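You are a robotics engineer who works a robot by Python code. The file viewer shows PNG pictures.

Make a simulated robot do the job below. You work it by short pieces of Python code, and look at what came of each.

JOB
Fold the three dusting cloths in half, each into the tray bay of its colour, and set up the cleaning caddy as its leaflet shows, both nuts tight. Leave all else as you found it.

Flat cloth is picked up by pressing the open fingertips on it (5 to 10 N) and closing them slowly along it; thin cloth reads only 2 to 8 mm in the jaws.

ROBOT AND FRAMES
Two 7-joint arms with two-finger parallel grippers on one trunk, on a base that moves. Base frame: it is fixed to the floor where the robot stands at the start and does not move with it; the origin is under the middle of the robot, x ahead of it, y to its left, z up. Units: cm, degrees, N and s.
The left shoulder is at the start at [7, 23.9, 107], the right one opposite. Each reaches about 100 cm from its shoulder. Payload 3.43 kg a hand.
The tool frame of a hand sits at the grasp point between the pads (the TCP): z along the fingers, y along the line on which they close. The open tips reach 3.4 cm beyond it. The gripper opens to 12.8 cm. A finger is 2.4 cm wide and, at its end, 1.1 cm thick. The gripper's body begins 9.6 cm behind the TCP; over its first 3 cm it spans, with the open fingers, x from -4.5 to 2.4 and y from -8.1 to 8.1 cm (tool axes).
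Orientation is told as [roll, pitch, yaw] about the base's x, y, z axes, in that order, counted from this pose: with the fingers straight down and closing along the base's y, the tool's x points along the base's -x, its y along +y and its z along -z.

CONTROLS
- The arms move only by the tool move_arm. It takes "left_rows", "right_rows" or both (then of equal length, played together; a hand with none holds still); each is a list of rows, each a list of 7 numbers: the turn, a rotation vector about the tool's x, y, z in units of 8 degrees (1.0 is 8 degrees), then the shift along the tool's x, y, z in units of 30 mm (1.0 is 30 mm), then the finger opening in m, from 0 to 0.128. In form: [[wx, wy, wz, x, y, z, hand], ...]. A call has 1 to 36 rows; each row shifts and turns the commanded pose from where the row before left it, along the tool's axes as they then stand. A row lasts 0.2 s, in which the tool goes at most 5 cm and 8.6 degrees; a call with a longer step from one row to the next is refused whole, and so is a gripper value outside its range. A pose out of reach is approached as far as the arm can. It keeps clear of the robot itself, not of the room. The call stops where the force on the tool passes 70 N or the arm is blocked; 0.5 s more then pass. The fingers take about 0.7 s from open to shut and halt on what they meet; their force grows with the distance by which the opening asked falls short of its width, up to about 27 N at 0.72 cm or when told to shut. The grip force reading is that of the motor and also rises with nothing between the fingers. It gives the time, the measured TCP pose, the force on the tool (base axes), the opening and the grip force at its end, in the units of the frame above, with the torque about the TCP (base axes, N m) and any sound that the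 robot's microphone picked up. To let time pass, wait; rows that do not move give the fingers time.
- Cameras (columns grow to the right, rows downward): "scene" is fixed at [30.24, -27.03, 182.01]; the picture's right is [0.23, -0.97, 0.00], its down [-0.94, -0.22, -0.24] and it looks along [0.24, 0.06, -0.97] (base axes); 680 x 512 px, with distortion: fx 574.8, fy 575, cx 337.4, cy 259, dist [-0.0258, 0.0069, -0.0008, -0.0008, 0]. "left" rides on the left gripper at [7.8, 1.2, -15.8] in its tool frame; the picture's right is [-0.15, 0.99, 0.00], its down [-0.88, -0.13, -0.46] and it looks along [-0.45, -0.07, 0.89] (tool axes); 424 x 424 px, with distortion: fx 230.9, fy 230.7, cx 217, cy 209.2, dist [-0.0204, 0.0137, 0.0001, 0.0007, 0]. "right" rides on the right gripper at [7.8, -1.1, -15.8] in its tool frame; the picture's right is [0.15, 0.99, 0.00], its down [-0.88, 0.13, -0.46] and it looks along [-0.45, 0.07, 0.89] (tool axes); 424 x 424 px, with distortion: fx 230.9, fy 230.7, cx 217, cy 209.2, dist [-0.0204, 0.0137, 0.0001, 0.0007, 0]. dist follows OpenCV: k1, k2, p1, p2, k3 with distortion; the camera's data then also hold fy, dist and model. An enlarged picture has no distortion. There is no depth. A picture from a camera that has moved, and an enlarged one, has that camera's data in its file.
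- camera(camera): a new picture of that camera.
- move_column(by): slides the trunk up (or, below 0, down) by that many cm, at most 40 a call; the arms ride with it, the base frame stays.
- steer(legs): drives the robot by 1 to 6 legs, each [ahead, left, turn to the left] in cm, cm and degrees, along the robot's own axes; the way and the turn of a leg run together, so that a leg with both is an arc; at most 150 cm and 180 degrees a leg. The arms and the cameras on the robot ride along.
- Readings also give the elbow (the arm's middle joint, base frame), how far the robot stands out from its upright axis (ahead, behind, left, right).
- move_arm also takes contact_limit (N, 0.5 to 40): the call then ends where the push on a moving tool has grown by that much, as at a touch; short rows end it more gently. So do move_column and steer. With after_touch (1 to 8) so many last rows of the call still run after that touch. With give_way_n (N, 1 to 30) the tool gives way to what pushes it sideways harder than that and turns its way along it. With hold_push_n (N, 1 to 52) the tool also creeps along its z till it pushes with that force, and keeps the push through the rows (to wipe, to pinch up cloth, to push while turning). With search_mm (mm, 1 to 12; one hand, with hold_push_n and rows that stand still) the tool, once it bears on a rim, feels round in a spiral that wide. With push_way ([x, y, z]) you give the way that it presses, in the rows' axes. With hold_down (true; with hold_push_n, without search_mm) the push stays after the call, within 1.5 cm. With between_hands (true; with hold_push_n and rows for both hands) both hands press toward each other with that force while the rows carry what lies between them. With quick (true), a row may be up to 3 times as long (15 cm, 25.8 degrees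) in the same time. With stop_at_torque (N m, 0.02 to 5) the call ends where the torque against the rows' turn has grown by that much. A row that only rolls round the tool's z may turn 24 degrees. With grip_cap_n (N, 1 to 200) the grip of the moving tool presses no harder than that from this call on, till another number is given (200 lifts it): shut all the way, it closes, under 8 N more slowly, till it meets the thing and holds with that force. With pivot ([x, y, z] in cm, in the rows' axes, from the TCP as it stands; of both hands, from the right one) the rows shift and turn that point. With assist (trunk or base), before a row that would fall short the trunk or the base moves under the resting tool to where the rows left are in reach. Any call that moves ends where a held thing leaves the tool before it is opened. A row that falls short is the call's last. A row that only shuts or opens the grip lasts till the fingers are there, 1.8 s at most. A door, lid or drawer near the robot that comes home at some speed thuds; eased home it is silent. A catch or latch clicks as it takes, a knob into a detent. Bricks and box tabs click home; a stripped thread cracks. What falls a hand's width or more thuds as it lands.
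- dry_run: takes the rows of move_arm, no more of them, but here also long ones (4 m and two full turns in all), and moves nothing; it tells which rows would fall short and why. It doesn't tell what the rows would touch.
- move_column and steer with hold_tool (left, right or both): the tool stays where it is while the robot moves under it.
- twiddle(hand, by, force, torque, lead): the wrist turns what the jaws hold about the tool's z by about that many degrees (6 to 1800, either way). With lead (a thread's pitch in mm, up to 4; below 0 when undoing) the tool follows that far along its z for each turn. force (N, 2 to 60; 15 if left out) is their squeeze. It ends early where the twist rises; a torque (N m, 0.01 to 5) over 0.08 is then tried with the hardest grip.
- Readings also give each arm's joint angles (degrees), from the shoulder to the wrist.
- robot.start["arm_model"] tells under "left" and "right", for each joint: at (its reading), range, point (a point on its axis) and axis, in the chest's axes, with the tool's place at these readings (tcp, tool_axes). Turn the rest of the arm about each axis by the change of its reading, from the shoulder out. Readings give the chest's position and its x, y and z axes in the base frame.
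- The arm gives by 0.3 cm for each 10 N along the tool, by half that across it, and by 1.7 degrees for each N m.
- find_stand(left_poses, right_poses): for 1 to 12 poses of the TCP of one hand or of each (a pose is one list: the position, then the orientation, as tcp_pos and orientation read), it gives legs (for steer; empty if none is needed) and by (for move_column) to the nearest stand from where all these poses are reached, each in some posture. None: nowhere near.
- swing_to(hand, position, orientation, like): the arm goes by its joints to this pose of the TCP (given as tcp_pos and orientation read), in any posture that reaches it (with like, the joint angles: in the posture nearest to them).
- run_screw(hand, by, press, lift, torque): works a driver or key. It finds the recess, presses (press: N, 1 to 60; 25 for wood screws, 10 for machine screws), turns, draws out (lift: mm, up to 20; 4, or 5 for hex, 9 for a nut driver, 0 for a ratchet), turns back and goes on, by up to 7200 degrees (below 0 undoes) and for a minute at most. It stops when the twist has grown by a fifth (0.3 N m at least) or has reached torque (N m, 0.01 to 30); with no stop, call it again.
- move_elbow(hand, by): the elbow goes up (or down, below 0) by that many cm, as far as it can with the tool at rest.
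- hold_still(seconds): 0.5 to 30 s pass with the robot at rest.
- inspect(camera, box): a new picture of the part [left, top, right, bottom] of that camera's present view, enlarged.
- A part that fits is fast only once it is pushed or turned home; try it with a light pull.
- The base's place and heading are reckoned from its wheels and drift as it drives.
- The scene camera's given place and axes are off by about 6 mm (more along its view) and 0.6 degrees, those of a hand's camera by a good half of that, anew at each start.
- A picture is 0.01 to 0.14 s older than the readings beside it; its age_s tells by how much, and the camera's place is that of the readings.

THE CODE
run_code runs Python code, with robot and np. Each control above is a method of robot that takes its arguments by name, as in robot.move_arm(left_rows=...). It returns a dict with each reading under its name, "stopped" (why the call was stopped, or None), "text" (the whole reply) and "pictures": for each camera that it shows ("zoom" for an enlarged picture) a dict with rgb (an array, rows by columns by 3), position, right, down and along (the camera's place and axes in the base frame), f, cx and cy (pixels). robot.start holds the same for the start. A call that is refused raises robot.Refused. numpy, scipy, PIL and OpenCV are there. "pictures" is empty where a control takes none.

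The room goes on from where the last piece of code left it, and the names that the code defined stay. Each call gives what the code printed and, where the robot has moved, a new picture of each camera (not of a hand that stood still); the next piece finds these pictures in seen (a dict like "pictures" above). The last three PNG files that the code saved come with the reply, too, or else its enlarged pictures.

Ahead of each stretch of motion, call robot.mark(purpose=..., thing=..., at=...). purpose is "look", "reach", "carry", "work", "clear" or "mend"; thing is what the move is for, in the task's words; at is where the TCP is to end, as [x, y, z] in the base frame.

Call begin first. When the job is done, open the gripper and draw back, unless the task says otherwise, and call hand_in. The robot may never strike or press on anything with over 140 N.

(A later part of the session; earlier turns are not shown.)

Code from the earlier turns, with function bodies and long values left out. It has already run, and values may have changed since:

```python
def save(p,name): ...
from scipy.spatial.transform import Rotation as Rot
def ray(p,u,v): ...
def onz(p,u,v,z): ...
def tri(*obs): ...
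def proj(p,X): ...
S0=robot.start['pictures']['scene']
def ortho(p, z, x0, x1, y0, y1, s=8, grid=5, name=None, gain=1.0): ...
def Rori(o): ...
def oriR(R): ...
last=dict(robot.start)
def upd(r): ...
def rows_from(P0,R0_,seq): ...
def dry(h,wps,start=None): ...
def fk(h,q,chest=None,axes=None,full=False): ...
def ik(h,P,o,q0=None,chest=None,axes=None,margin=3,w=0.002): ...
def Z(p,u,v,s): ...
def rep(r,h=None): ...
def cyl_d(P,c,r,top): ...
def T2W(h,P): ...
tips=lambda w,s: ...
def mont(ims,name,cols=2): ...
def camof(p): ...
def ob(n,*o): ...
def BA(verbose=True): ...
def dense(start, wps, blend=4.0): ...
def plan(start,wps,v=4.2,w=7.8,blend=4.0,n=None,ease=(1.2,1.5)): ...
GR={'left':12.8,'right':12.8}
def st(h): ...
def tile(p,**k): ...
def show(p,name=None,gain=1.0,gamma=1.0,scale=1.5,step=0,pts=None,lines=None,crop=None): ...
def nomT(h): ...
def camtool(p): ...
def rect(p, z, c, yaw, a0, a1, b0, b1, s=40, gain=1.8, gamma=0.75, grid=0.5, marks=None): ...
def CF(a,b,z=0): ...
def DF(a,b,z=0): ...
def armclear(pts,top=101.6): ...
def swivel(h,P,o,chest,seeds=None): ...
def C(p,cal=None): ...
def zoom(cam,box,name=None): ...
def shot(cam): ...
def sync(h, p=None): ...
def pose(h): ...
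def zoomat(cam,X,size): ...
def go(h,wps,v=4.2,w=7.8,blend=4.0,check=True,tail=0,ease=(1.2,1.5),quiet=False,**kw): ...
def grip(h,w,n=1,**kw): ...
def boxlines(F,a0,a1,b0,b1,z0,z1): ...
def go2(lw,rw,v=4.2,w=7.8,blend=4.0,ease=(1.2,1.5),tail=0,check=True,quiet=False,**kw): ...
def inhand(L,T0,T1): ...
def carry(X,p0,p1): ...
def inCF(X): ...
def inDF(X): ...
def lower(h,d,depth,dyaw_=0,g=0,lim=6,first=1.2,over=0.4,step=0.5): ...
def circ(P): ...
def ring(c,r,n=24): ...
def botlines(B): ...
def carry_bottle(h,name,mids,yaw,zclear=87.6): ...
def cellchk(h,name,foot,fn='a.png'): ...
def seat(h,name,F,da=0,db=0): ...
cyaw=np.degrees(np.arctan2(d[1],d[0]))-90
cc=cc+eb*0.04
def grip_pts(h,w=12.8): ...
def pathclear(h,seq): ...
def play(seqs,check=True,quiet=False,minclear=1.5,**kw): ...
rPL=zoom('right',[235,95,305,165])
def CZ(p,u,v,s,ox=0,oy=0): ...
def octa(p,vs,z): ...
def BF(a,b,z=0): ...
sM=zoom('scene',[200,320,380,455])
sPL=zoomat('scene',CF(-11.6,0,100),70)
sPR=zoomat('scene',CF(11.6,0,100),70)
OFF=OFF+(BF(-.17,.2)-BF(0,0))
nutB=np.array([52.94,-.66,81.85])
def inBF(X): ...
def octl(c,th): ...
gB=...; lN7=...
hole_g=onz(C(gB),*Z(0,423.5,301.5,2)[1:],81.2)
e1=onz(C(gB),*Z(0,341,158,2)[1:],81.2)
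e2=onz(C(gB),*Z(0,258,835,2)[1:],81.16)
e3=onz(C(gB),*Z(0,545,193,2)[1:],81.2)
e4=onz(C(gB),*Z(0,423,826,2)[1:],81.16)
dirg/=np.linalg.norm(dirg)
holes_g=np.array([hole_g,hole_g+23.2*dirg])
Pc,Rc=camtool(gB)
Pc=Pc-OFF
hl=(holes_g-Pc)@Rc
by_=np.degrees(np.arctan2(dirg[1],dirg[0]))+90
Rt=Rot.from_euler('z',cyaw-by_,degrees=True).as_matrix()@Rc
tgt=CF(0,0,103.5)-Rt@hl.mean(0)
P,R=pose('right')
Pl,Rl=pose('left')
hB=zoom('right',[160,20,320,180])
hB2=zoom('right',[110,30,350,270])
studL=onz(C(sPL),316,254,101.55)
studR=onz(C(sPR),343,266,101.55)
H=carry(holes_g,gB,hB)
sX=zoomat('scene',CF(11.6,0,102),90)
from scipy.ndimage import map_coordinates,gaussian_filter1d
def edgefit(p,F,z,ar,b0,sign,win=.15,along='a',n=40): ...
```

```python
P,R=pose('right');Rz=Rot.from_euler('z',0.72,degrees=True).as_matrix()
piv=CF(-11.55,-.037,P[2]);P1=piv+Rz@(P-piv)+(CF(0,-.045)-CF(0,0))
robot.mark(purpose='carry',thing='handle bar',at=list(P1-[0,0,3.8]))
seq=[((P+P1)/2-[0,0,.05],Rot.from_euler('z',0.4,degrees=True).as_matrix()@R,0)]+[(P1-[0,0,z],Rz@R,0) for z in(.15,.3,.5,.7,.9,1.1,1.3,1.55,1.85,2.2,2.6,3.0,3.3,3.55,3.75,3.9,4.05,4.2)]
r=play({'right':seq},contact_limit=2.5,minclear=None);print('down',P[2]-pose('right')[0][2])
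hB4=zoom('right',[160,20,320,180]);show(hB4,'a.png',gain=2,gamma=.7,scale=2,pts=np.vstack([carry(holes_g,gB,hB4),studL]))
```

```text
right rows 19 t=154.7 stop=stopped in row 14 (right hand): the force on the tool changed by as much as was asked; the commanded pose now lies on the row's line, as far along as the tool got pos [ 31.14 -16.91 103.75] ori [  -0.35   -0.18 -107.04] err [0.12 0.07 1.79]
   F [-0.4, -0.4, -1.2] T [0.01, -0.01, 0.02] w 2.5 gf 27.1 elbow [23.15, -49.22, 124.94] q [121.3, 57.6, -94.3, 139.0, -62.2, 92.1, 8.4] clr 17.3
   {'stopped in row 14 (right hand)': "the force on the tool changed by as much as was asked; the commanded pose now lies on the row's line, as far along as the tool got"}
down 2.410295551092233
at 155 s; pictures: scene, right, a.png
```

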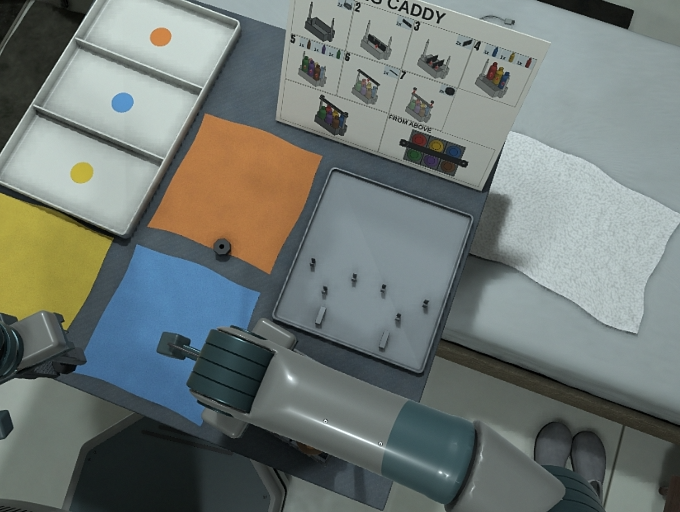

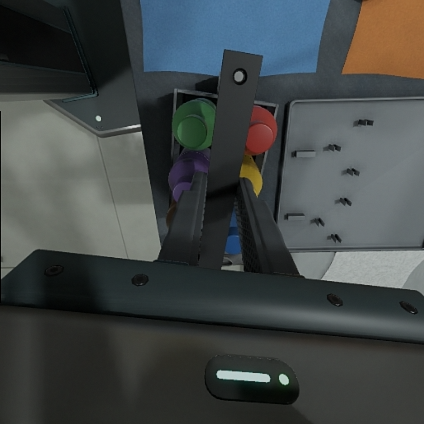

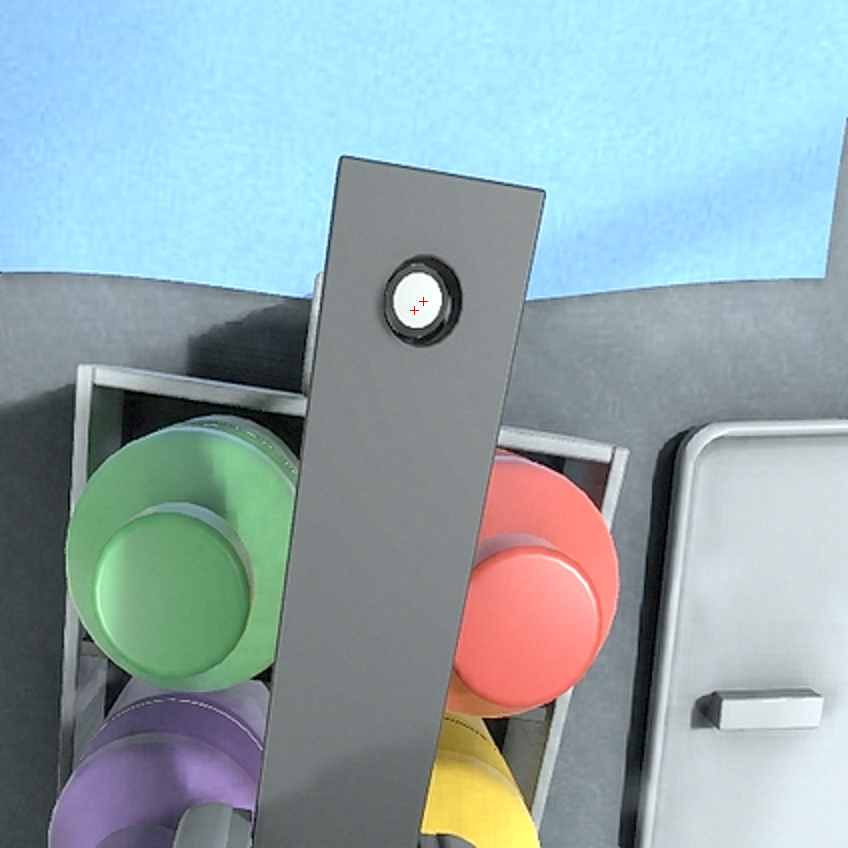

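```python
o,d=ray(C(sPL),355,269);t=((studL[:2]-o[:2])@d[:2])/(d[:2]@d[:2]);print('shoulder z',(o+t*d)[2])
print(inCF(tri((C(sPL),355,269),(C(rPL),*Z(0,437,458,2)[1:]))[0]))
P,R=pose('right')
seq=[(P-[0,0,z],R,0) for z in(.2,.45,.7,.9,1.1,1.25,1.4,1.55,1.7,1.85)]
r=play({'right':seq},contact_limit=6,minclear=None);print('down',P[2]-pose('right')[0][2])
hB4=zoom('right',[160,20,320,180]);show(hB4,'a.png',gain=2,gamma=.7,scale=2,pts=np.vstack([carry(holes_g,gB,hB4),studL]));print(inCF(carry(holes_g,gB,hB4)))
```

```text
shoulder z 98.78508810575666
[-11.52  -0.1   98.99]
right rows 10 t=155.9 stop=stopped in row 4 (right hand): the force on the tool changed by as much as was asked; the commanded pose now lies on the row's line, as far along as the tool got pos [ 31.19 -16.95 103.63] ori [  -0.24    0.27 -106.86] err [ 0.05 -0.04  1.73]
   F [-0.2, 0.3, -1.2] T [0.05, -0.04, 0.02] w 2.5 gf 26.4 elbow [22.9, -49.23, 124.75] q [120.8, 57.9, -94.1, 139.3, -62.6, 91.8, 8.3] clr 17.2
   {'stopped in row 4 (right hand)': "the force on the tool changed by as much as was asked; the commanded pose now lies on the row's line, as far along as the tool got"}
down 0.11987638556252023
[[-11.66   0.06 101.04]
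 [ 11.54   0.28 100.85]]
at 156 s; pictures: scene, a.png
```

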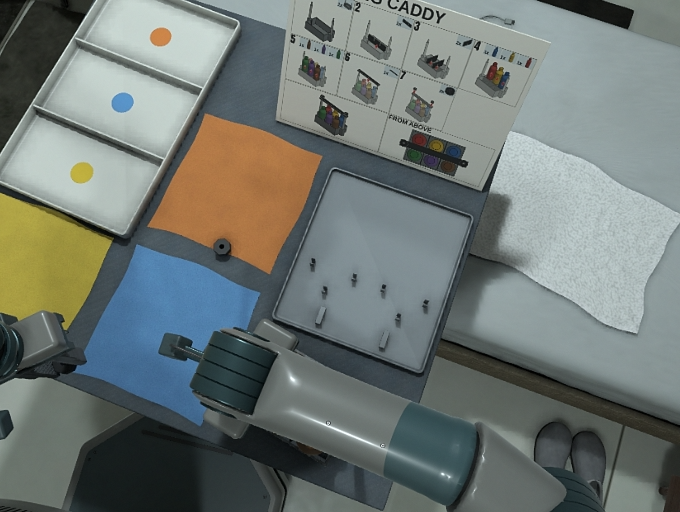

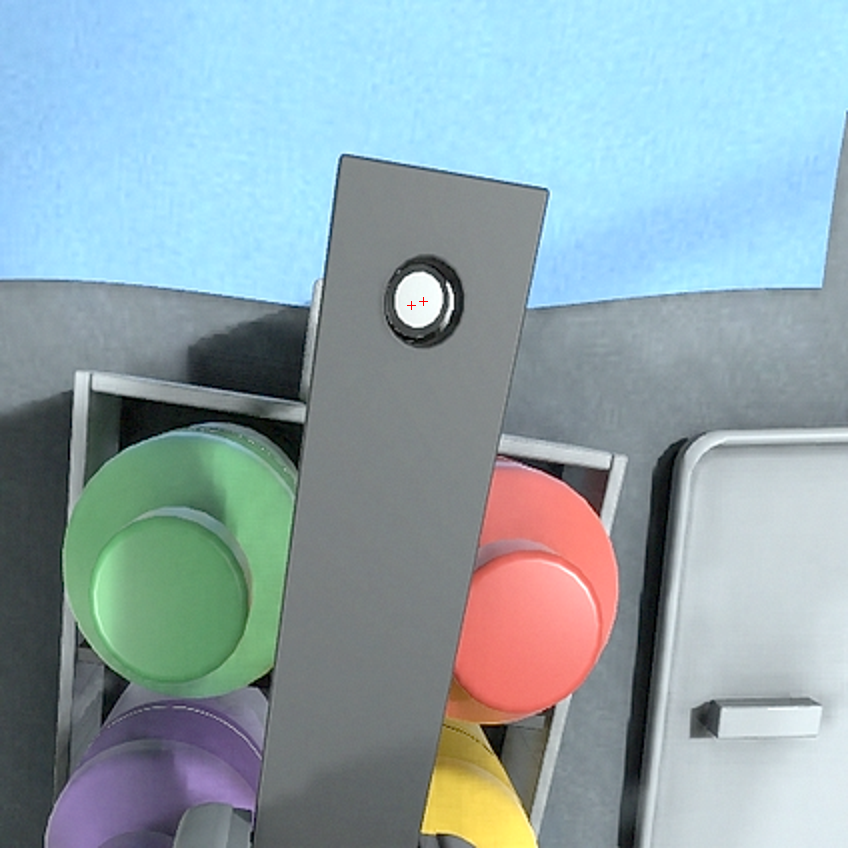

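```python
hB5=zoom('right',[110,30,350,270]);hB6=zoom('right',[205,42,275,112])
def BL(p,z):
    print('bar far',edgefit(p,CF,z,(-12.8,-4.8),1.38,1,win=.25));print('bar near',edgefit(p,CF,z,(-12.8,-4.8),-1.2,-1,win=.25))
    print('bar end',edgefit(p,CF,z,(-1.0,1.1),-13.05,-1,along='b',win=.25))
BL(hB4,101.2)
print('caddy near outer',edgefit(hB5,CF,86.4,(-9.8,5),-6.7,1,win=.25));print('caddy far outer',edgefit(hB5,CF,86.4,(-9.8,3),6.85,-1,win=.25));print('caddy left outer',edgefit(hB4,CF,86.4,(-6.3,6.2),-10.1,1,along='b',win=.25))
show(hB6,'a.png',gain=2.5,gamma=.6,scale=2,step=0)
show(rPL,'b.png',gain=1.8,gamma=.8,scale=5,crop=(150,160,310,310))
```

```text
bar far mid 1.361 slope -0.13 deg n 29 sd 0.005
bar near mid -1.251 slope 0.13 deg n 30 sd 0.003
bar end mid -13.058 slope -0.12 deg n 40 sd 0.002
caddy near outer mid -6.838 slope 0.14 deg n 29 sd 0.017
caddy far outer mid 6.836 slope 0.79 deg n 38 sd 0.113
caddy left outer mid -10.065 slope -0.29 deg n 19 sd 0.004
at 156 s; pictures: a.png, b.png
```

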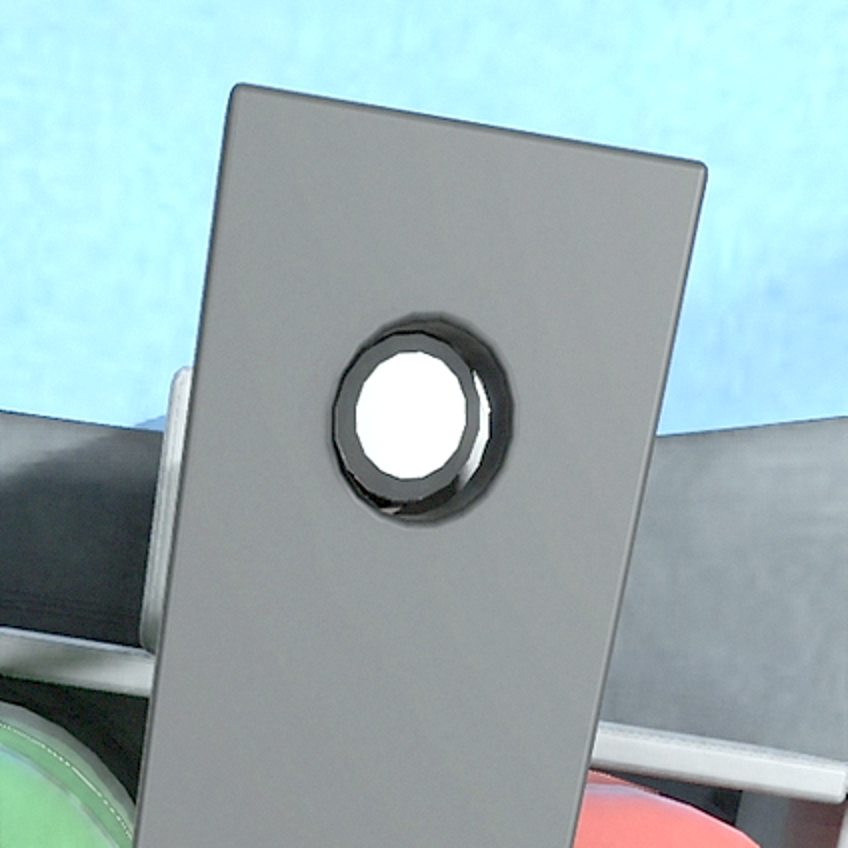

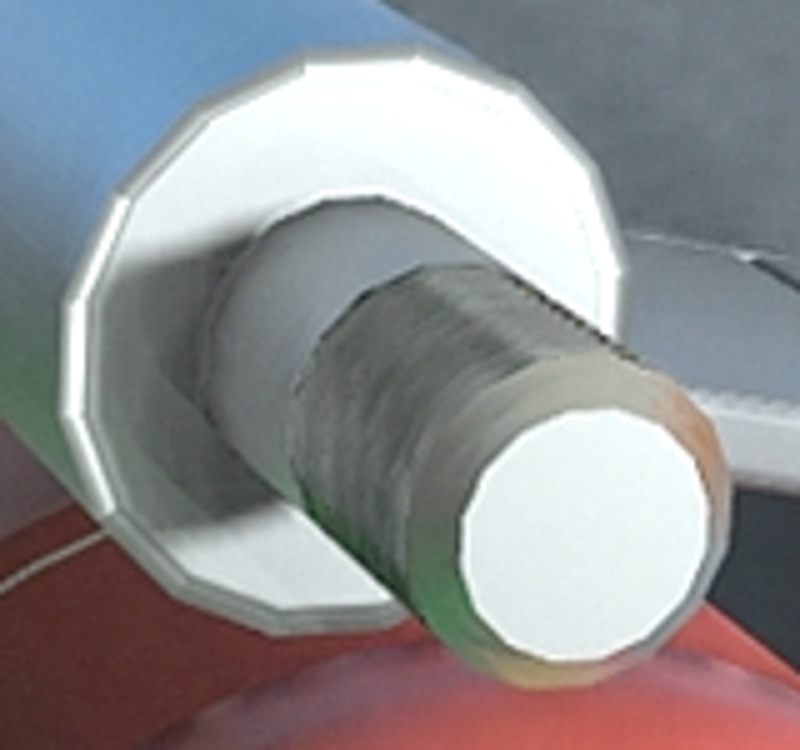

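```python
robot.mark(purpose='work',thing='handle bar',at=list(pose('right')[0]-[0,0,1.2]))
P,R=pose('right');ebb=CF(0,1)-CF(0,0);Rz=Rot.from_euler('z',0.12,degrees=True).as_matrix()
seq=[(P+ebb*b-[0,0,z],Rz@R,0) for b,z in[(-.05,-.05),(-.09,-.03),(-.1,.05),(-.1,.15),(-.11,.28),(-.11,.42),(-.11,.58),(-.11,.75),(-.11,.92),(-.11,1.1),(-.11,1.25),(-.11,1.4),(-.11,1.55),(-.11,1.7)]]
r=play({'right':seq},contact_limit=4,minclear=None);print('down',P[2]-pose('right')[0][2])
hB6=zoom('right',[205,42,275,112]);show(hB6,'a.png',gain=2.5,gamma=.6,scale=2,step=0)
```

```text
right rows 14 t=158.8 stop=stopped in row 12 (right hand): the force on the tool changed by as much as was asked; the commanded pose now lies on the row's line, as far along as the tool got pos [ 31.02 -16.97 102.7 ] ori [  -0.23   -0.54 -106.95] err [-0.07 -0.05  0.77]
   F [0.5, 0.4, 0.9] T [-0.04, 0.02, -0.01] w 2.5 gf 27.3 elbow [23.41, -49.16, 124.36] q [119.7, 57.5, -94.5, 140.2, -63.9, 91.7, 9.2] clr 16.9
   {'stopped in row 12 (right hand)': "the force on the tool changed by as much as was asked; the commanded pose now lies on the row's line, as far along as the tool got"}
down 0.9291227046512347
at 159 s; pictures: scene, right, a.png
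```

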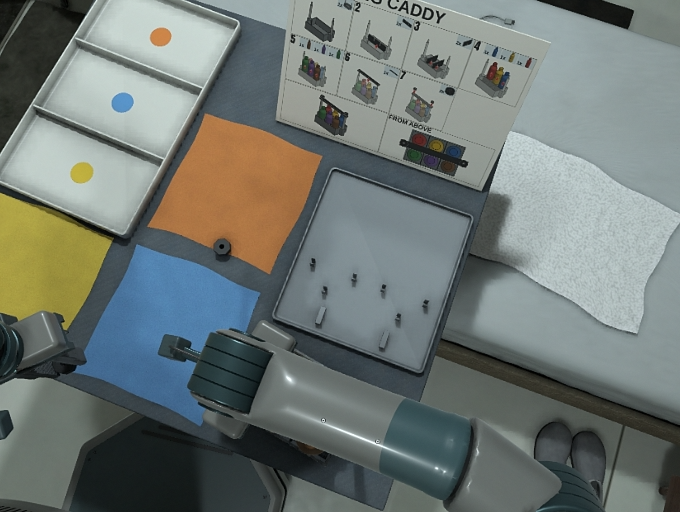

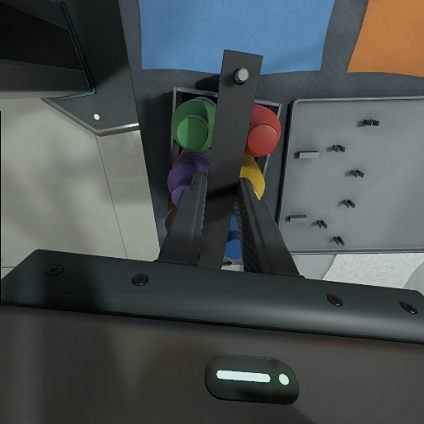

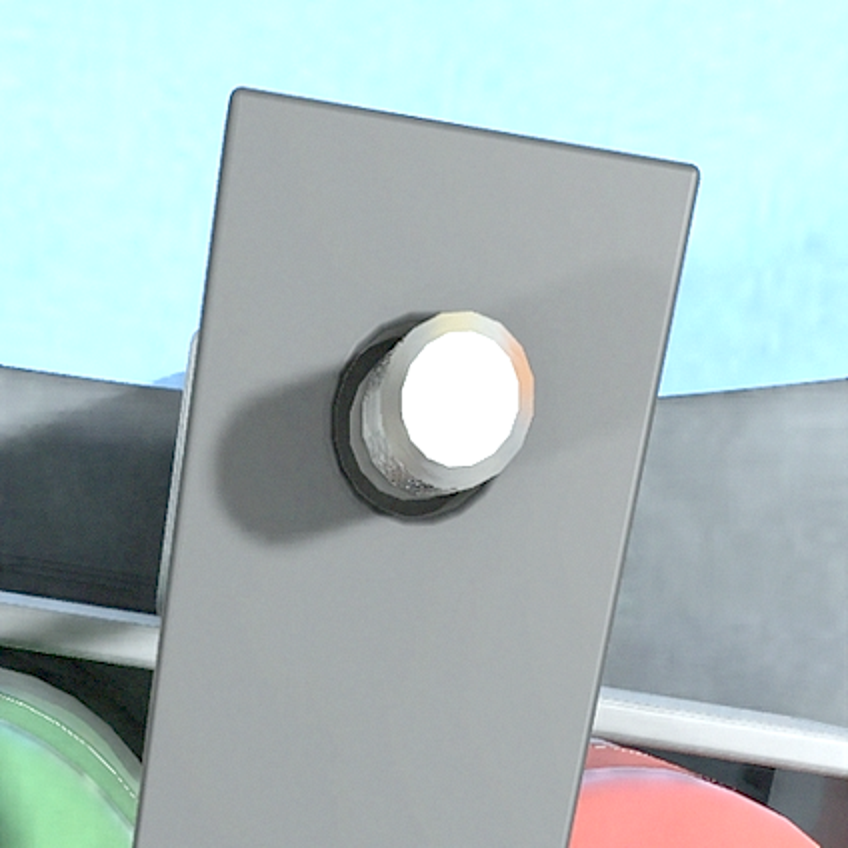

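```python
P,R=pose('right')
robot.mark(purpose='clear',thing='handle bar',at=list(P+[0,0,4]))
grip('right',4.2,quiet=True)
robot.mark(purpose='reach',thing='second nut',at=list(nutB+[0,0,2.1]))
P,R=pose('right');yN=[0,0,-117.5]
r=go('right',[(P+[0,0,4.5],R,4.3,2),([45,-12,106],[0,0,-113],4.6,5),(nutB+[0,0,11],yN,4.7,4),(nutB+[0,0,4.5],yN,4.6)],v=4,ease=(1.2,2.5))
rN6=zoom('right',[170,130,270,230])
show(rN6,'a.png',gain=1.6,gamma=.7,scale=2,lines=[octl(nutB,17.5),ring(nutB,.43)])
sM=zoom('scene',[200,320,380,455]);show(sM,'b.png',gain=1.6,gamma=.8,scale=1.5,lines=boxlines(CF,-12.97,13.03,-1.4,1.2,98.9,99.9))
```

```text
right path clearance {'postL': 3.3, 'postR': 13.0}
right rows 13 t=162.8 stop=None pos [52.81 -0.54 86.24] ori [  -0.11   -0.44 -117.32] err [-0.13  0.12 -0.11]
   F [0.5, -0.7, -0.4] T [-0.01, -0.02, 0.04] w 4.62 gf 0.1 elbow [40.26, -31.01, 116.94] q [98.6, 26.1, -104.8, 101.7, -84.5, 78.1, 11.4] clr 9.7
at 163 s; pictures: scene, right, a.png, b.png
```

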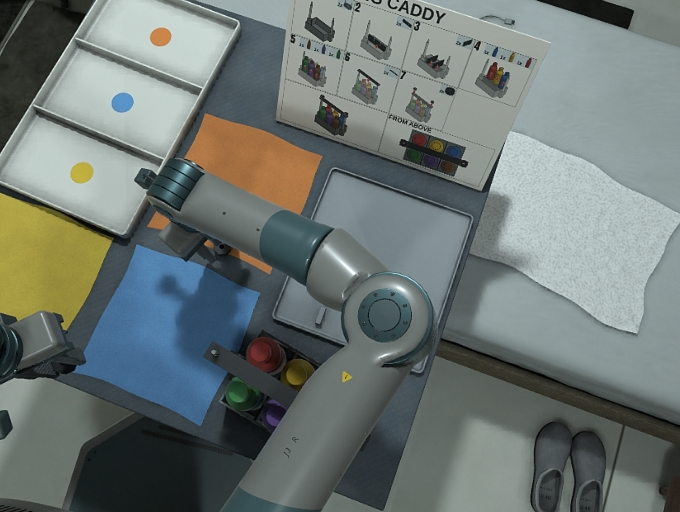

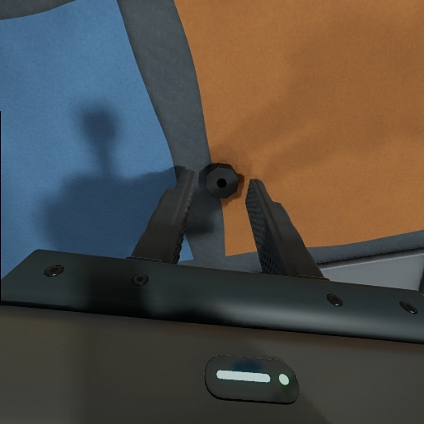

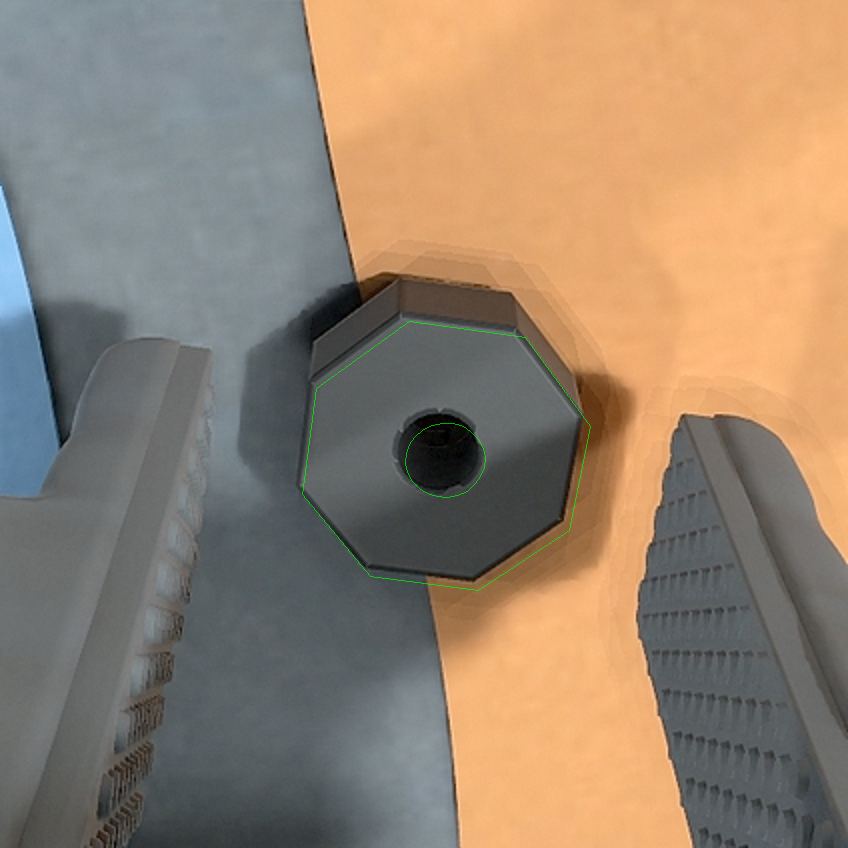

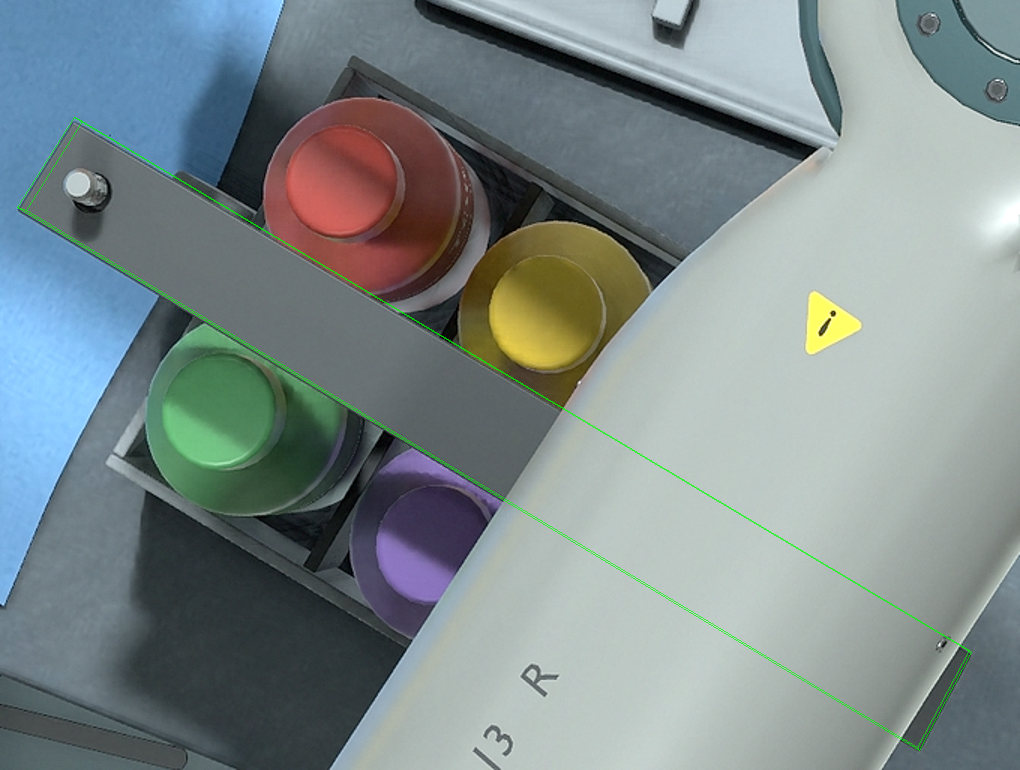

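```python
nB2=onz(C(rN6),*Z(0,439,452,2)[1:],81.85);print(nB2-nutB)
r=go('right',[(np.r_[nB2[:2],83.95],yN,4.2)],v=0.7,ease=(.5,1.5),contact_limit=5)
grip('right',0.0);TgR=pose('right')
rN7=zoom('right',[170,140,270,240])
show(rN7,'a.png',gain=2,gamma=.7,scale=2,lines=[ring(T2W('right',[0,0,TgR[0][2]-81.85]),.43)])
studL[2]=studR[2]=101.65
robot.mark(purpose='carry',thing='nuts',at=list(studL+[0,0,3.8]))
P,R=pose('right');Pl,Rl=pose('left')
b=plan(st('right'),[(P+[0,0,7],R,0,4),([45,-16,109],yN,0,6),(studR+[2,1,9.5],yN,0,2),(studR+[0,0,8.3],yN,0)],v=4,ease=(1.5,2.5))
a=plan(st('left'),[([29,3,111],[0,0,40],0,4),(studL+[0,0,8.3],[0,0,40],0)],v=3.5,ease=(1.5,2.5))
a=[(Pl,Rl,0)]*(len(b)-len(a))+a
print([round(float(np.linalg.norm(x[0]-y[0])),1) for x,y in zip(a,b)])
r=play({'left':a,'right':b})
lS=zoom('left',[165,110,265,210]);rS=zoom('right',[170,110,270,210])
mont([show(lS,gain=1.6,gamma=.7,scale=1.5,pts=studL),show(rS,gain=2,gamma=.7,scale=1.5,pts=studR)],'b.png')
```

```text
[-0.03  0.11  0.  ]
right rows 5 t=164.4 stop=None pos [52.98 -0.57 84.12] ori [  -0.1     0.19 -117.35] err [ 0.07 -0.01  0.17]
   F [0.3, -0.1, 0.8] T [0.01, -0.01, 0.01] w 4.27 gf 0.0 elbow [40.52, -31.36, 115.76] q [96.7, 26.3, -105.5, 101.6, -86.7, 76.3, 11.5] clr 8.8
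right rows 1 t=165.0 stop=None pos [52.99 -0.7  84.01] ori [  -0.13    0.19 -117.41] err [ 0.01 -0.13 -0.11]
   F [-0.9, -0.1, -0.4] T [0.03, -0.01, 0.02] w 2.88 gf 27.2 elbow [40.6, -31.11, 115.61] q [96.6, 26.4, -105.5, 101.5, -86.7, 76.3, 11.4] clr 8.7
[33.7, 31.9, 30.3, 29.5, 29.2, 29.4, 30.2, 30.5, 29.4, 27.9, 26.3, 24.7, 23.7, 23.4, 23.3, 23.2]
left path clearance {'postL': 5.0, 'postR': 20.7}
right path clearance {'postL': 9.8, 'postR': 5.0}
left rows 16 t=169.5 stop=None pos [ 33.24  -8.93 109.88] ori [ 0.03 -0.21 39.9 ] err [-0.18 -0.04 -0.07]
   F [0.5, 0.5, 0.1] T [0.01, -0.02, 0.01] w 2.89 gf 26.6 elbow [39.99, 24.32, 127.53] q [110.8, -7.7, -75.9, 95.5, -68.5, 98.6, -32.9] clr 27.1
right rows 16 t=169.5 stop=None pos [ 26.68 -30.97 109.89] ori [   0.19    0.19 -117.77] err [-0.02  0.12 -0.06]
   F [0.3, 0.3, 0.5] T [-0.01, -0.02, 0.0] w 2.88 gf 27.2 elbow [9.71, -56.45, 119.04] q [130.2, 78.7, -89.4, 134.0, -55.2, 111.8, 0.1] clr 20.7
at 170 s; pictures: scene, right, left, a.png, b.png
```

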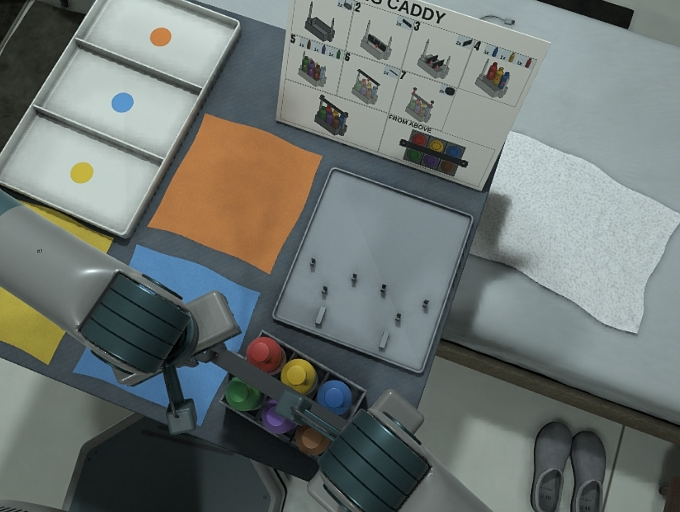

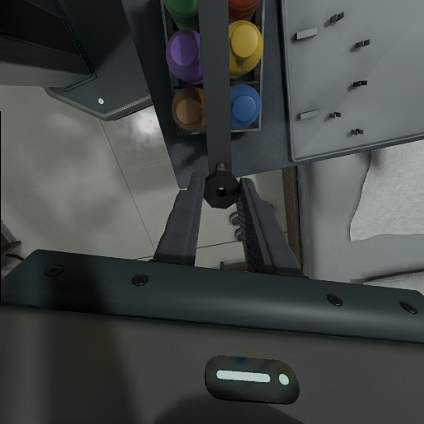

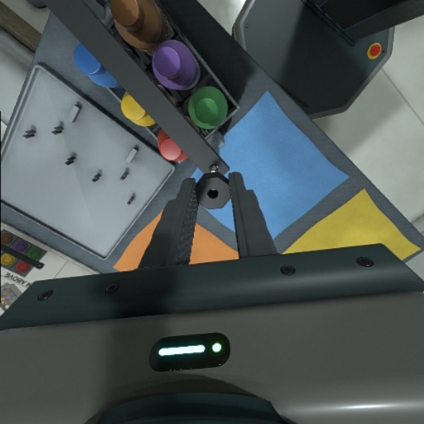

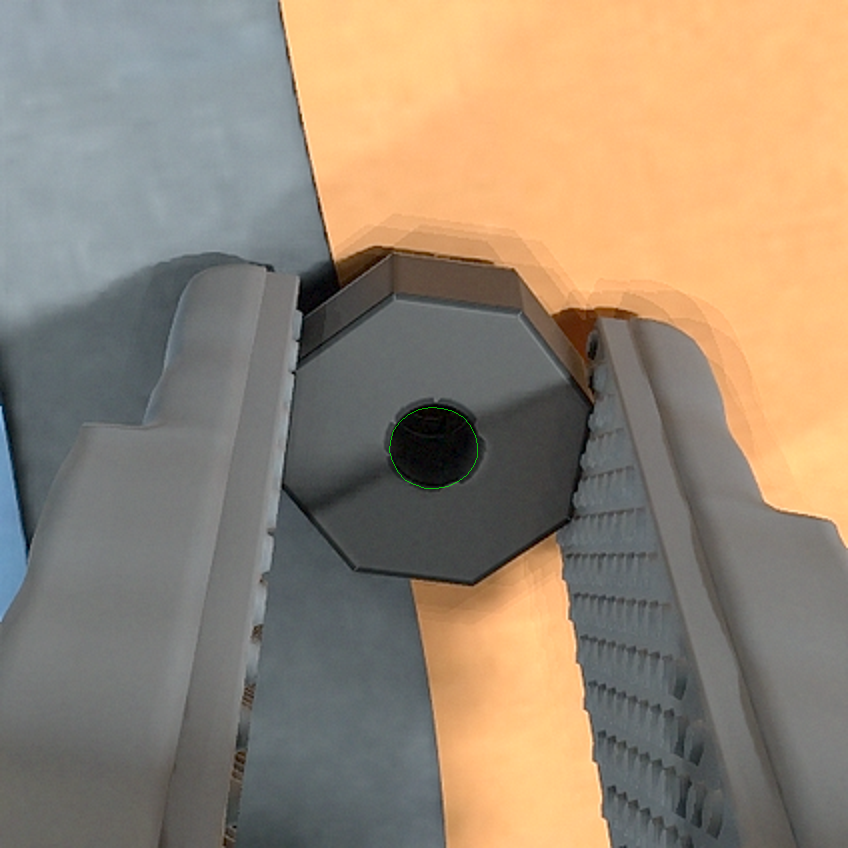

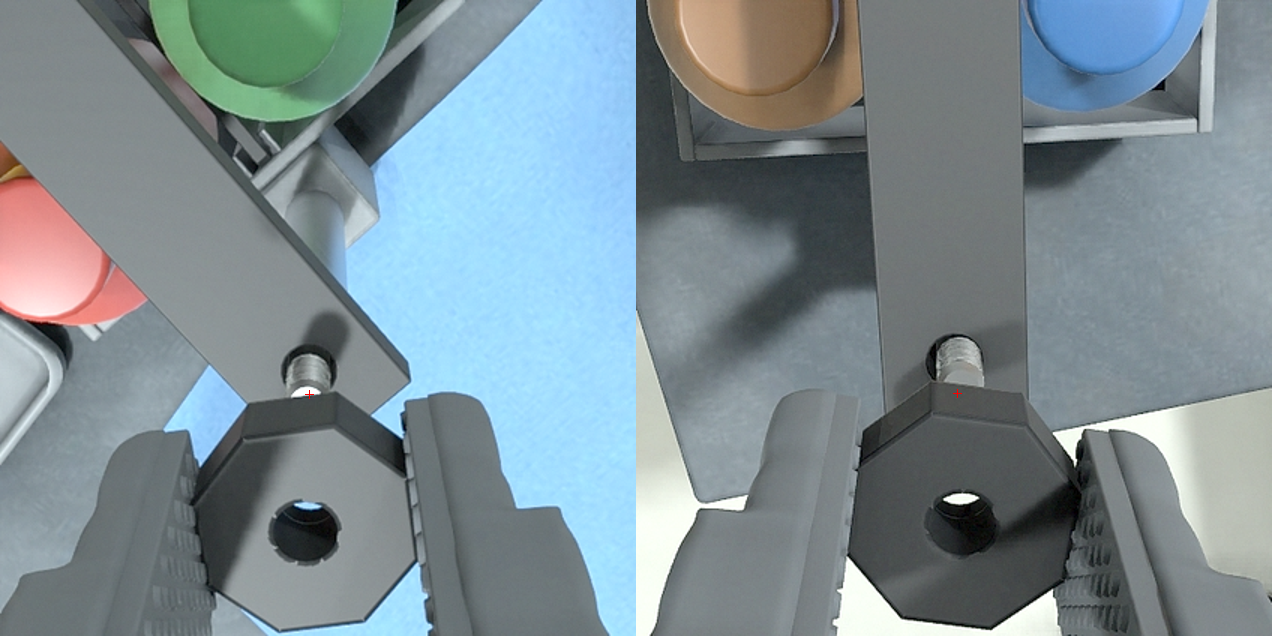

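```python
def nutaxis(h,p,uv,zt):
    P,R=camtool(p);P=P-p['off'];o,d=ray(C(p),*uv);t=(zt-(o-P)@R[:,2])/(d@R[:,2]);X=o+t*d
    return X+R[:,2]*1.7,R.T@(X-P)
nl,il=nutaxis('left',lS,Z(0,305,532,1.5)[1:],2.08);sl=onz(C(lS),*Z(0,306,403,1.5)[1:],101.65);sl2=onz(C(lS),*Z(0,308,369,1.5)[1:],99.9)
nr,ir=nutaxis('right',rS,Z(0,961-636,523,1.5)[1:],2.16);sr=onz(C(rS),*Z(0,961-636,390,1.5)[1:],101.65);sr2=onz(C(rS),*Z(0,956-636,360,1.5)[1:],99.9)
print(nl,il,sl,sl2,studL);print(nr,ir,sr,sr2,studR)
dL=(sl-nl)*[1,1,0];dR=(sr-nr)*[1,1,0];print(dL,dR)
P,R=pose('left');Rt=Rori([0,0,40]);gap=nl[2]-101.65
robot.mark(purpose='carry',thing='first nut',at=list(P+dL-[0,0,gap]))
seq=[(P+dL*k-[0,0,z],Rt,0) for k,z in[(.5,.4),(1,.9),(1,1.4),(1,1.9),(1,2.4),(1,2.9),(1,3.4),(1,3.8),(1,4.1),(1,4.35),(1,4.6),(1,4.8),(1,5.0),(1,5.2),(1,5.4),(1,5.6),(1,5.8),(1,6.0)]]
r=play({'left':seq},contact_limit=4,minclear=None);print('gap',gap,'down',P[2]-pose('left')[0][2])
lS2=zoom('left',[165,130,265,230]);show(lS2,'a.png',gain=1.8,gamma=.7,scale=2,pts=studL)
```

```text
[ 33.33  -8.94 106.14] [-0.05 -0.03  2.08] [ 33.59  -8.85 101.65] [33.53 -8.87 99.9 ] [ 33.42  -8.89 101.65]
[ 26.73 -30.85 106.  ] [ 0.09 -0.03  2.16] [ 26.77 -31.05 101.65] [ 26.71 -31.05  99.9 ] [ 26.69 -31.08 101.65]
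[ 0.26  0.09 -0.  ] [ 0.04 -0.2  -0.  ]
left rows 18 t=173.5 stop=stopped in row 17 (left hand): the force on the tool changed by as much as was asked; the commanded pose now lies on the row's line, as far along as the tool got pos [ 33.51  -8.81 104.4 ] ori [-0.19  0.4  39.96] err [0.01 0.03 0.52]
   F [1.2, -3.0, -2.3] T [-0.11, -0.15, 0.0] w 2.88 gf 26.4 elbow [40.97, 24.54, 124.74] q [106.6, -6.8, -80.2, 99.9, -72.6, 94.0, -31.4] clr 21.9
   {'stopped in row 17 (left hand)': "the force on the tool changed by as much as was asked; the commanded pose now lies on the row's line, as far along as the tool got"}
gap 4.489281746906073 down 5.478593517797975
at 174 s; pictures: scene, left, a.png
```

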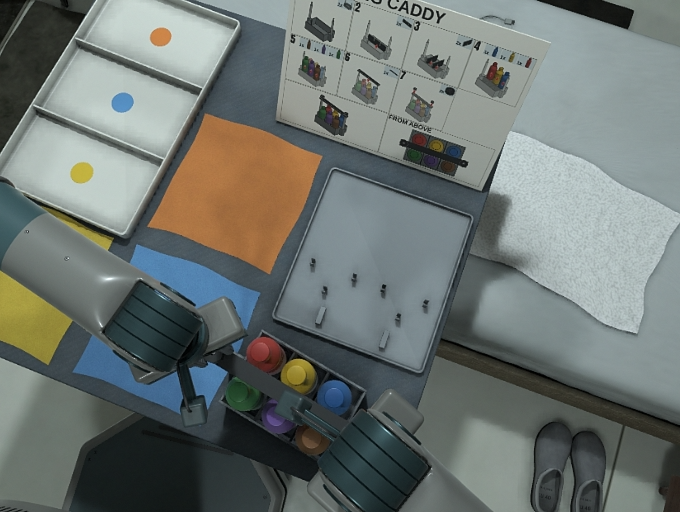

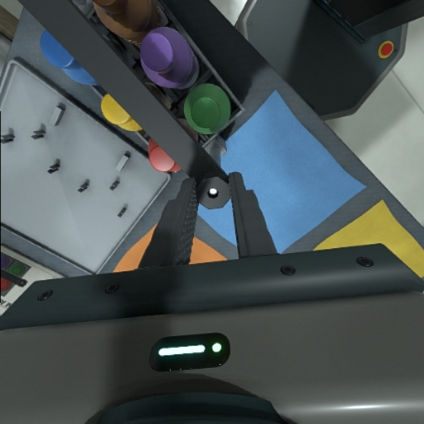

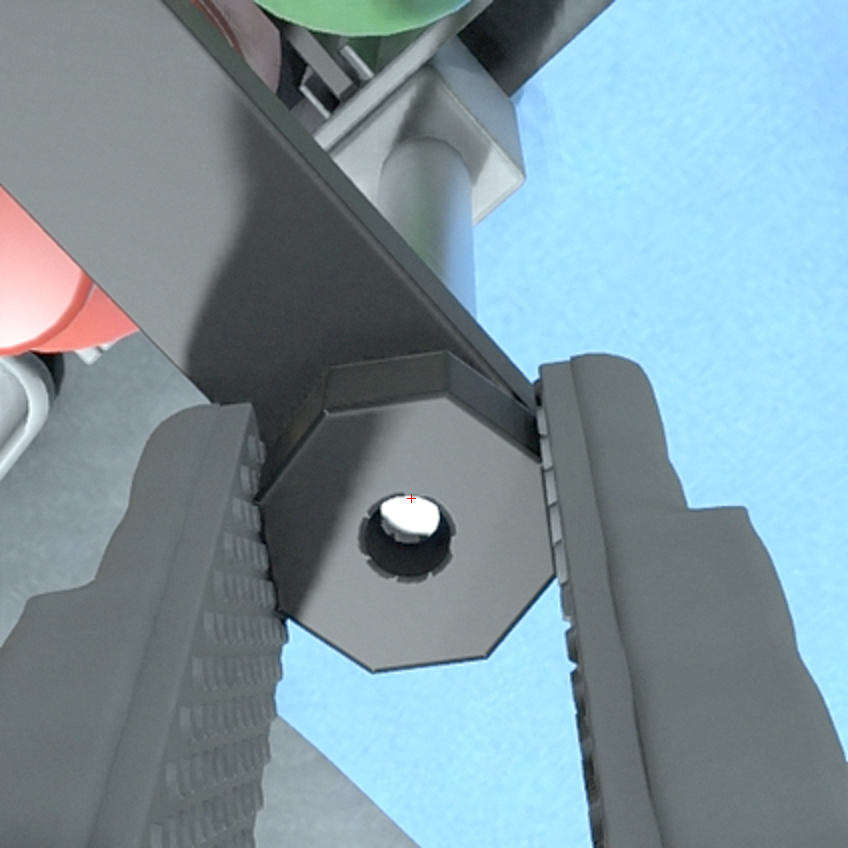

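```python
robot.mark(purpose='work',thing='first nut',at=list(pose('left')[0]-[0,0,.7]))
def tw(h,**k):
    r=robot.twiddle(hand=h,**k);upd(r);P,R=sync(h);GR[h]=last[h+'_grip_width']
    print('\n'.join(l for l in r['text'].split('\n') if not l.startswith(('left' if h=='right' else 'right','chest','stands','trunk','robot x'))));print(P,oriR(R));return r
r=tw('left',by=720,force=15,lead=1.25)
lS2=zoom('left',[165,130,265,230]);show(lS2,'a.png',gain=1.8,gamma=.7,scale=2,pts=studL)
```

```text
clock: 206.0
left_tcp_pos: [33.53, -8.71, 104.22]
left_orientation: [0.7, 0.1, 40.3]
left_ft_force: [-0.5, -0.2, -0.4]
left_mean force: [-0.24, 0.51, -0.3]
left_torque: [0.01, 0.02, -0.01]
left_grip_width: 4.52
left_grasp_force: 0.0
left_joint angles: [103.0, -8.0, -77.0, 99.2, -74.9, 98.9, -30.0]
left_elbow: [41.16, 23.85, 122.14]
fingers rolled: 720.0
strokes: 6
[ 33.5   -8.9  104.22] [ 0.68  0.09 40.26]
at 206 s; pictures: scene, left, a.png
```

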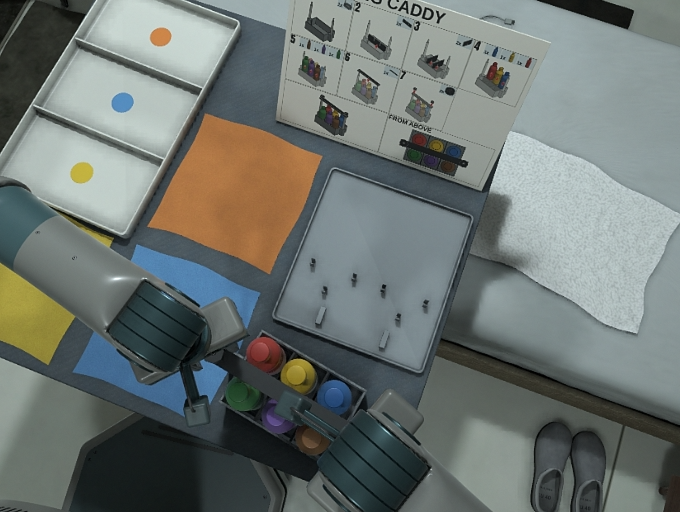

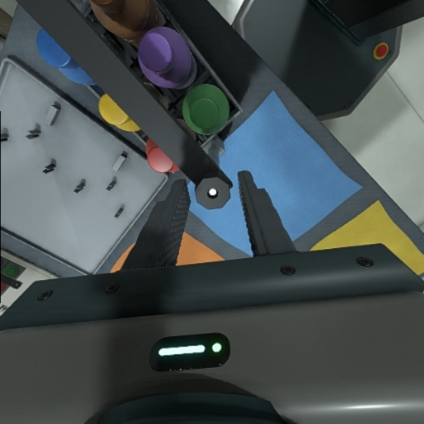

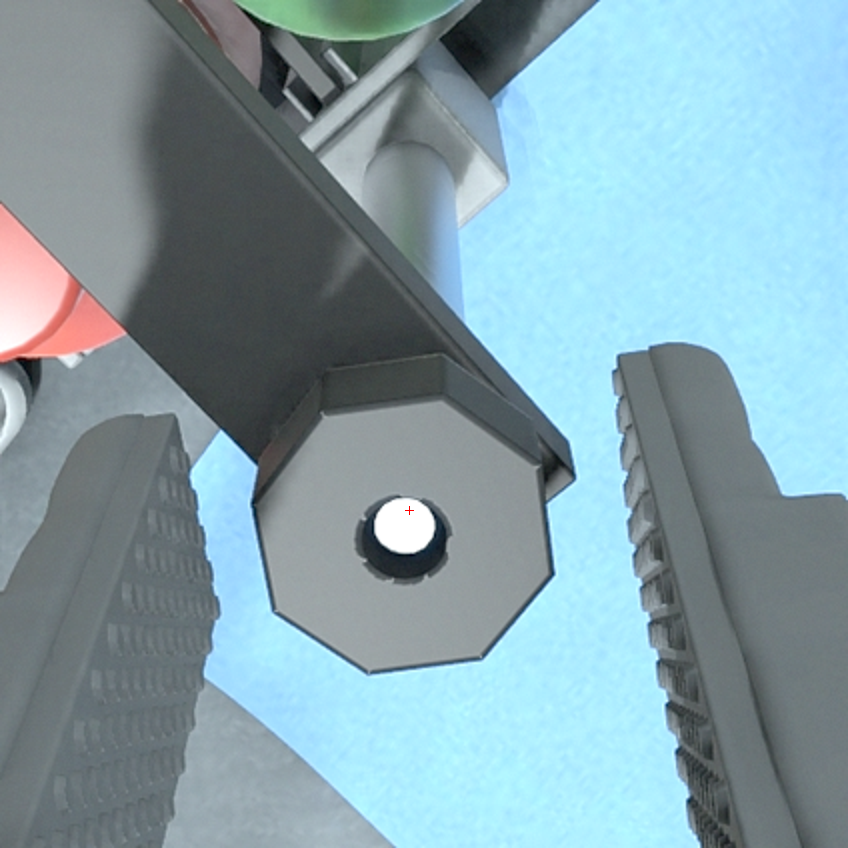

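```python
r=tw('left',by=1440,force=15,lead=1.5,torque=0.5)
lS2=zoom('left',[165,130,265,230]);show(lS2,'a.png',gain=1.8,gamma=.7,scale=2,pts=studL)
```

```text
clock: 239.8
left_tcp_pos: [33.44, -8.68, 104.23]
left_orientation: [0.8, -0.1, 73.3]
left_ft_force: [0.8, 0.4, 0.8]
left_mean force: [0.29, 0.7, 0.46]
left_torque: [0.02, 0.0, 0.0]
left_grip_width: 4.46
left_grasp_force: 0.0
left_joint angles: [105.0, -7.6, -78.9, 99.0, -73.3, 96.4, 2.1]
left_elbow: [41.16, 24.25, 123.52]
fingers rolled: 501.0
strokes: 7
stopped: the twist at the wrist rose to the torque asked for
[ 33.49  -8.97 104.25] [ 0.73 -0.08 73.23]
at 240 s; pictures: scene, left, a.png
```

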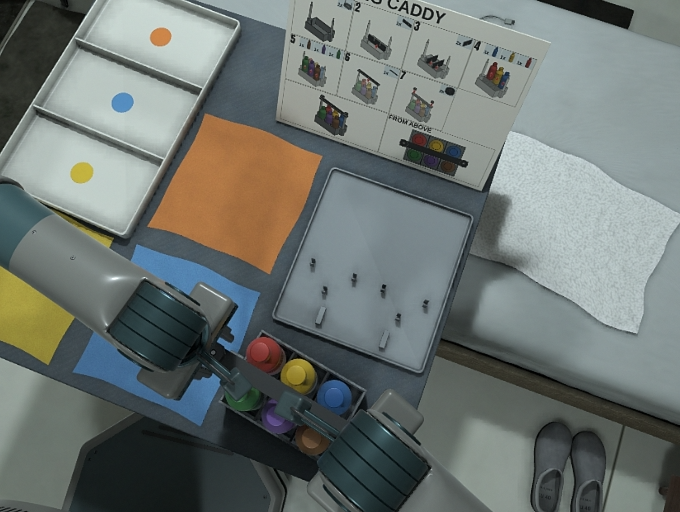

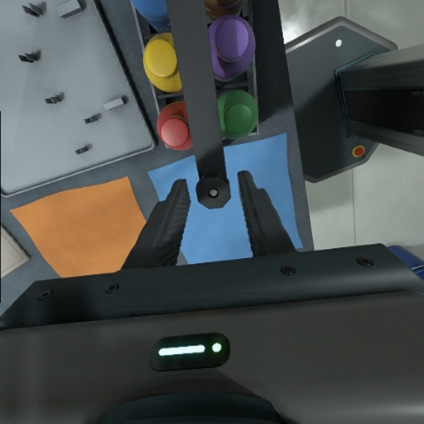

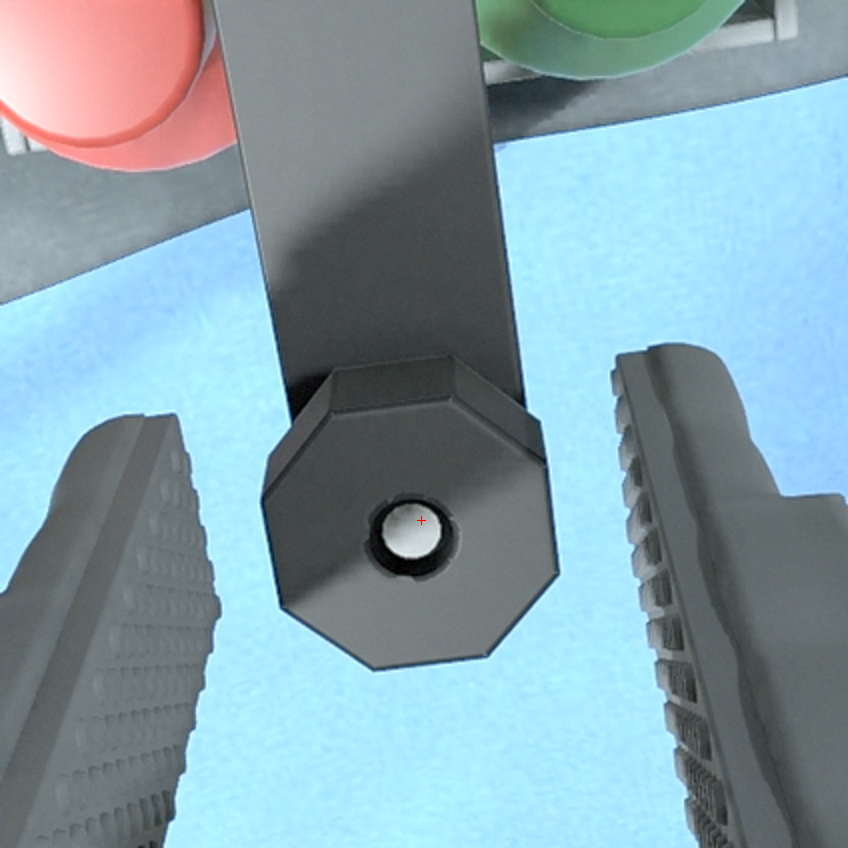

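```python
def octR(p,vs,z): return octa(p,[Z(0,u,v,2)[1:] for u,v in vs],z)
v7=[(367,326),(487,311),(585,383),(596,493),(528,574),(414,587),(317,528),(299,418)]
v2=[(331,412),(450,398),(546,464),(558,574),(488,656),(374,670),(282,608),(262,499)]
R0_=octR(lN7,v7,81.85)[1];print('R at pick',R0_)
zc=C(lS2)['position'][2];R1=octR(lS2,v2,102.0)[1];print('nut top z',zc-(zc-102)*R0_/R1)
print('bar at table',edgefit(gB,BF,81.18,(-12.8,-5),1.05,1,win=.2),edgefit(gB,BF,81.18,(-12.8,-5),-1.48,-1,win=.2))
lS3=zoom('left',[140,20,300,180])
print('bar now',edgefit(lS3,CF,99.9,(-9.5,-2),1.2,1,win=.3),edgefit(lS3,CF,99.9,(-9.5,-2),-1.4,-1,win=.3),zc)
print('bar right',edgefit(rS,CF,99.9,(5,11),1.25,1,win=.3),edgefit(rS,CF,99.9,(5,11),-1.35,-1,win=.3),C(rS)['position'][2])
show(lS3,'a.png',gain=1.5,gamma=.7,scale=2,lines=boxlines(CF,-12.97,13.03,-1.4,1.2,98.9,99.9))
sNn=zoomat('scene',studL,80);show(sNn,'b.png',gain=1.8,gamma=.7,scale=1.2)
```

```text
R at pick 1.5705172037487625
nut top z 101.97533765642983
bar at table mid 1.064 slope 0.20 deg n 40 sd 0.004 mid -1.596 slope 0.24 deg n 40 sd 0.029
bar now mid 1.267 slope 0.29 deg n 32 sd 0.050 mid -1.347 slope 0.29 deg n 26 sd 0.006 120.3409471671159
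bar right mid 1.199 slope 0.10 deg n 24 sd 0.004 mid -1.417 slope 0.70 deg n 28 sd 0.053 125.20967506204141
at 240 s; pictures: a.png, b.png
```

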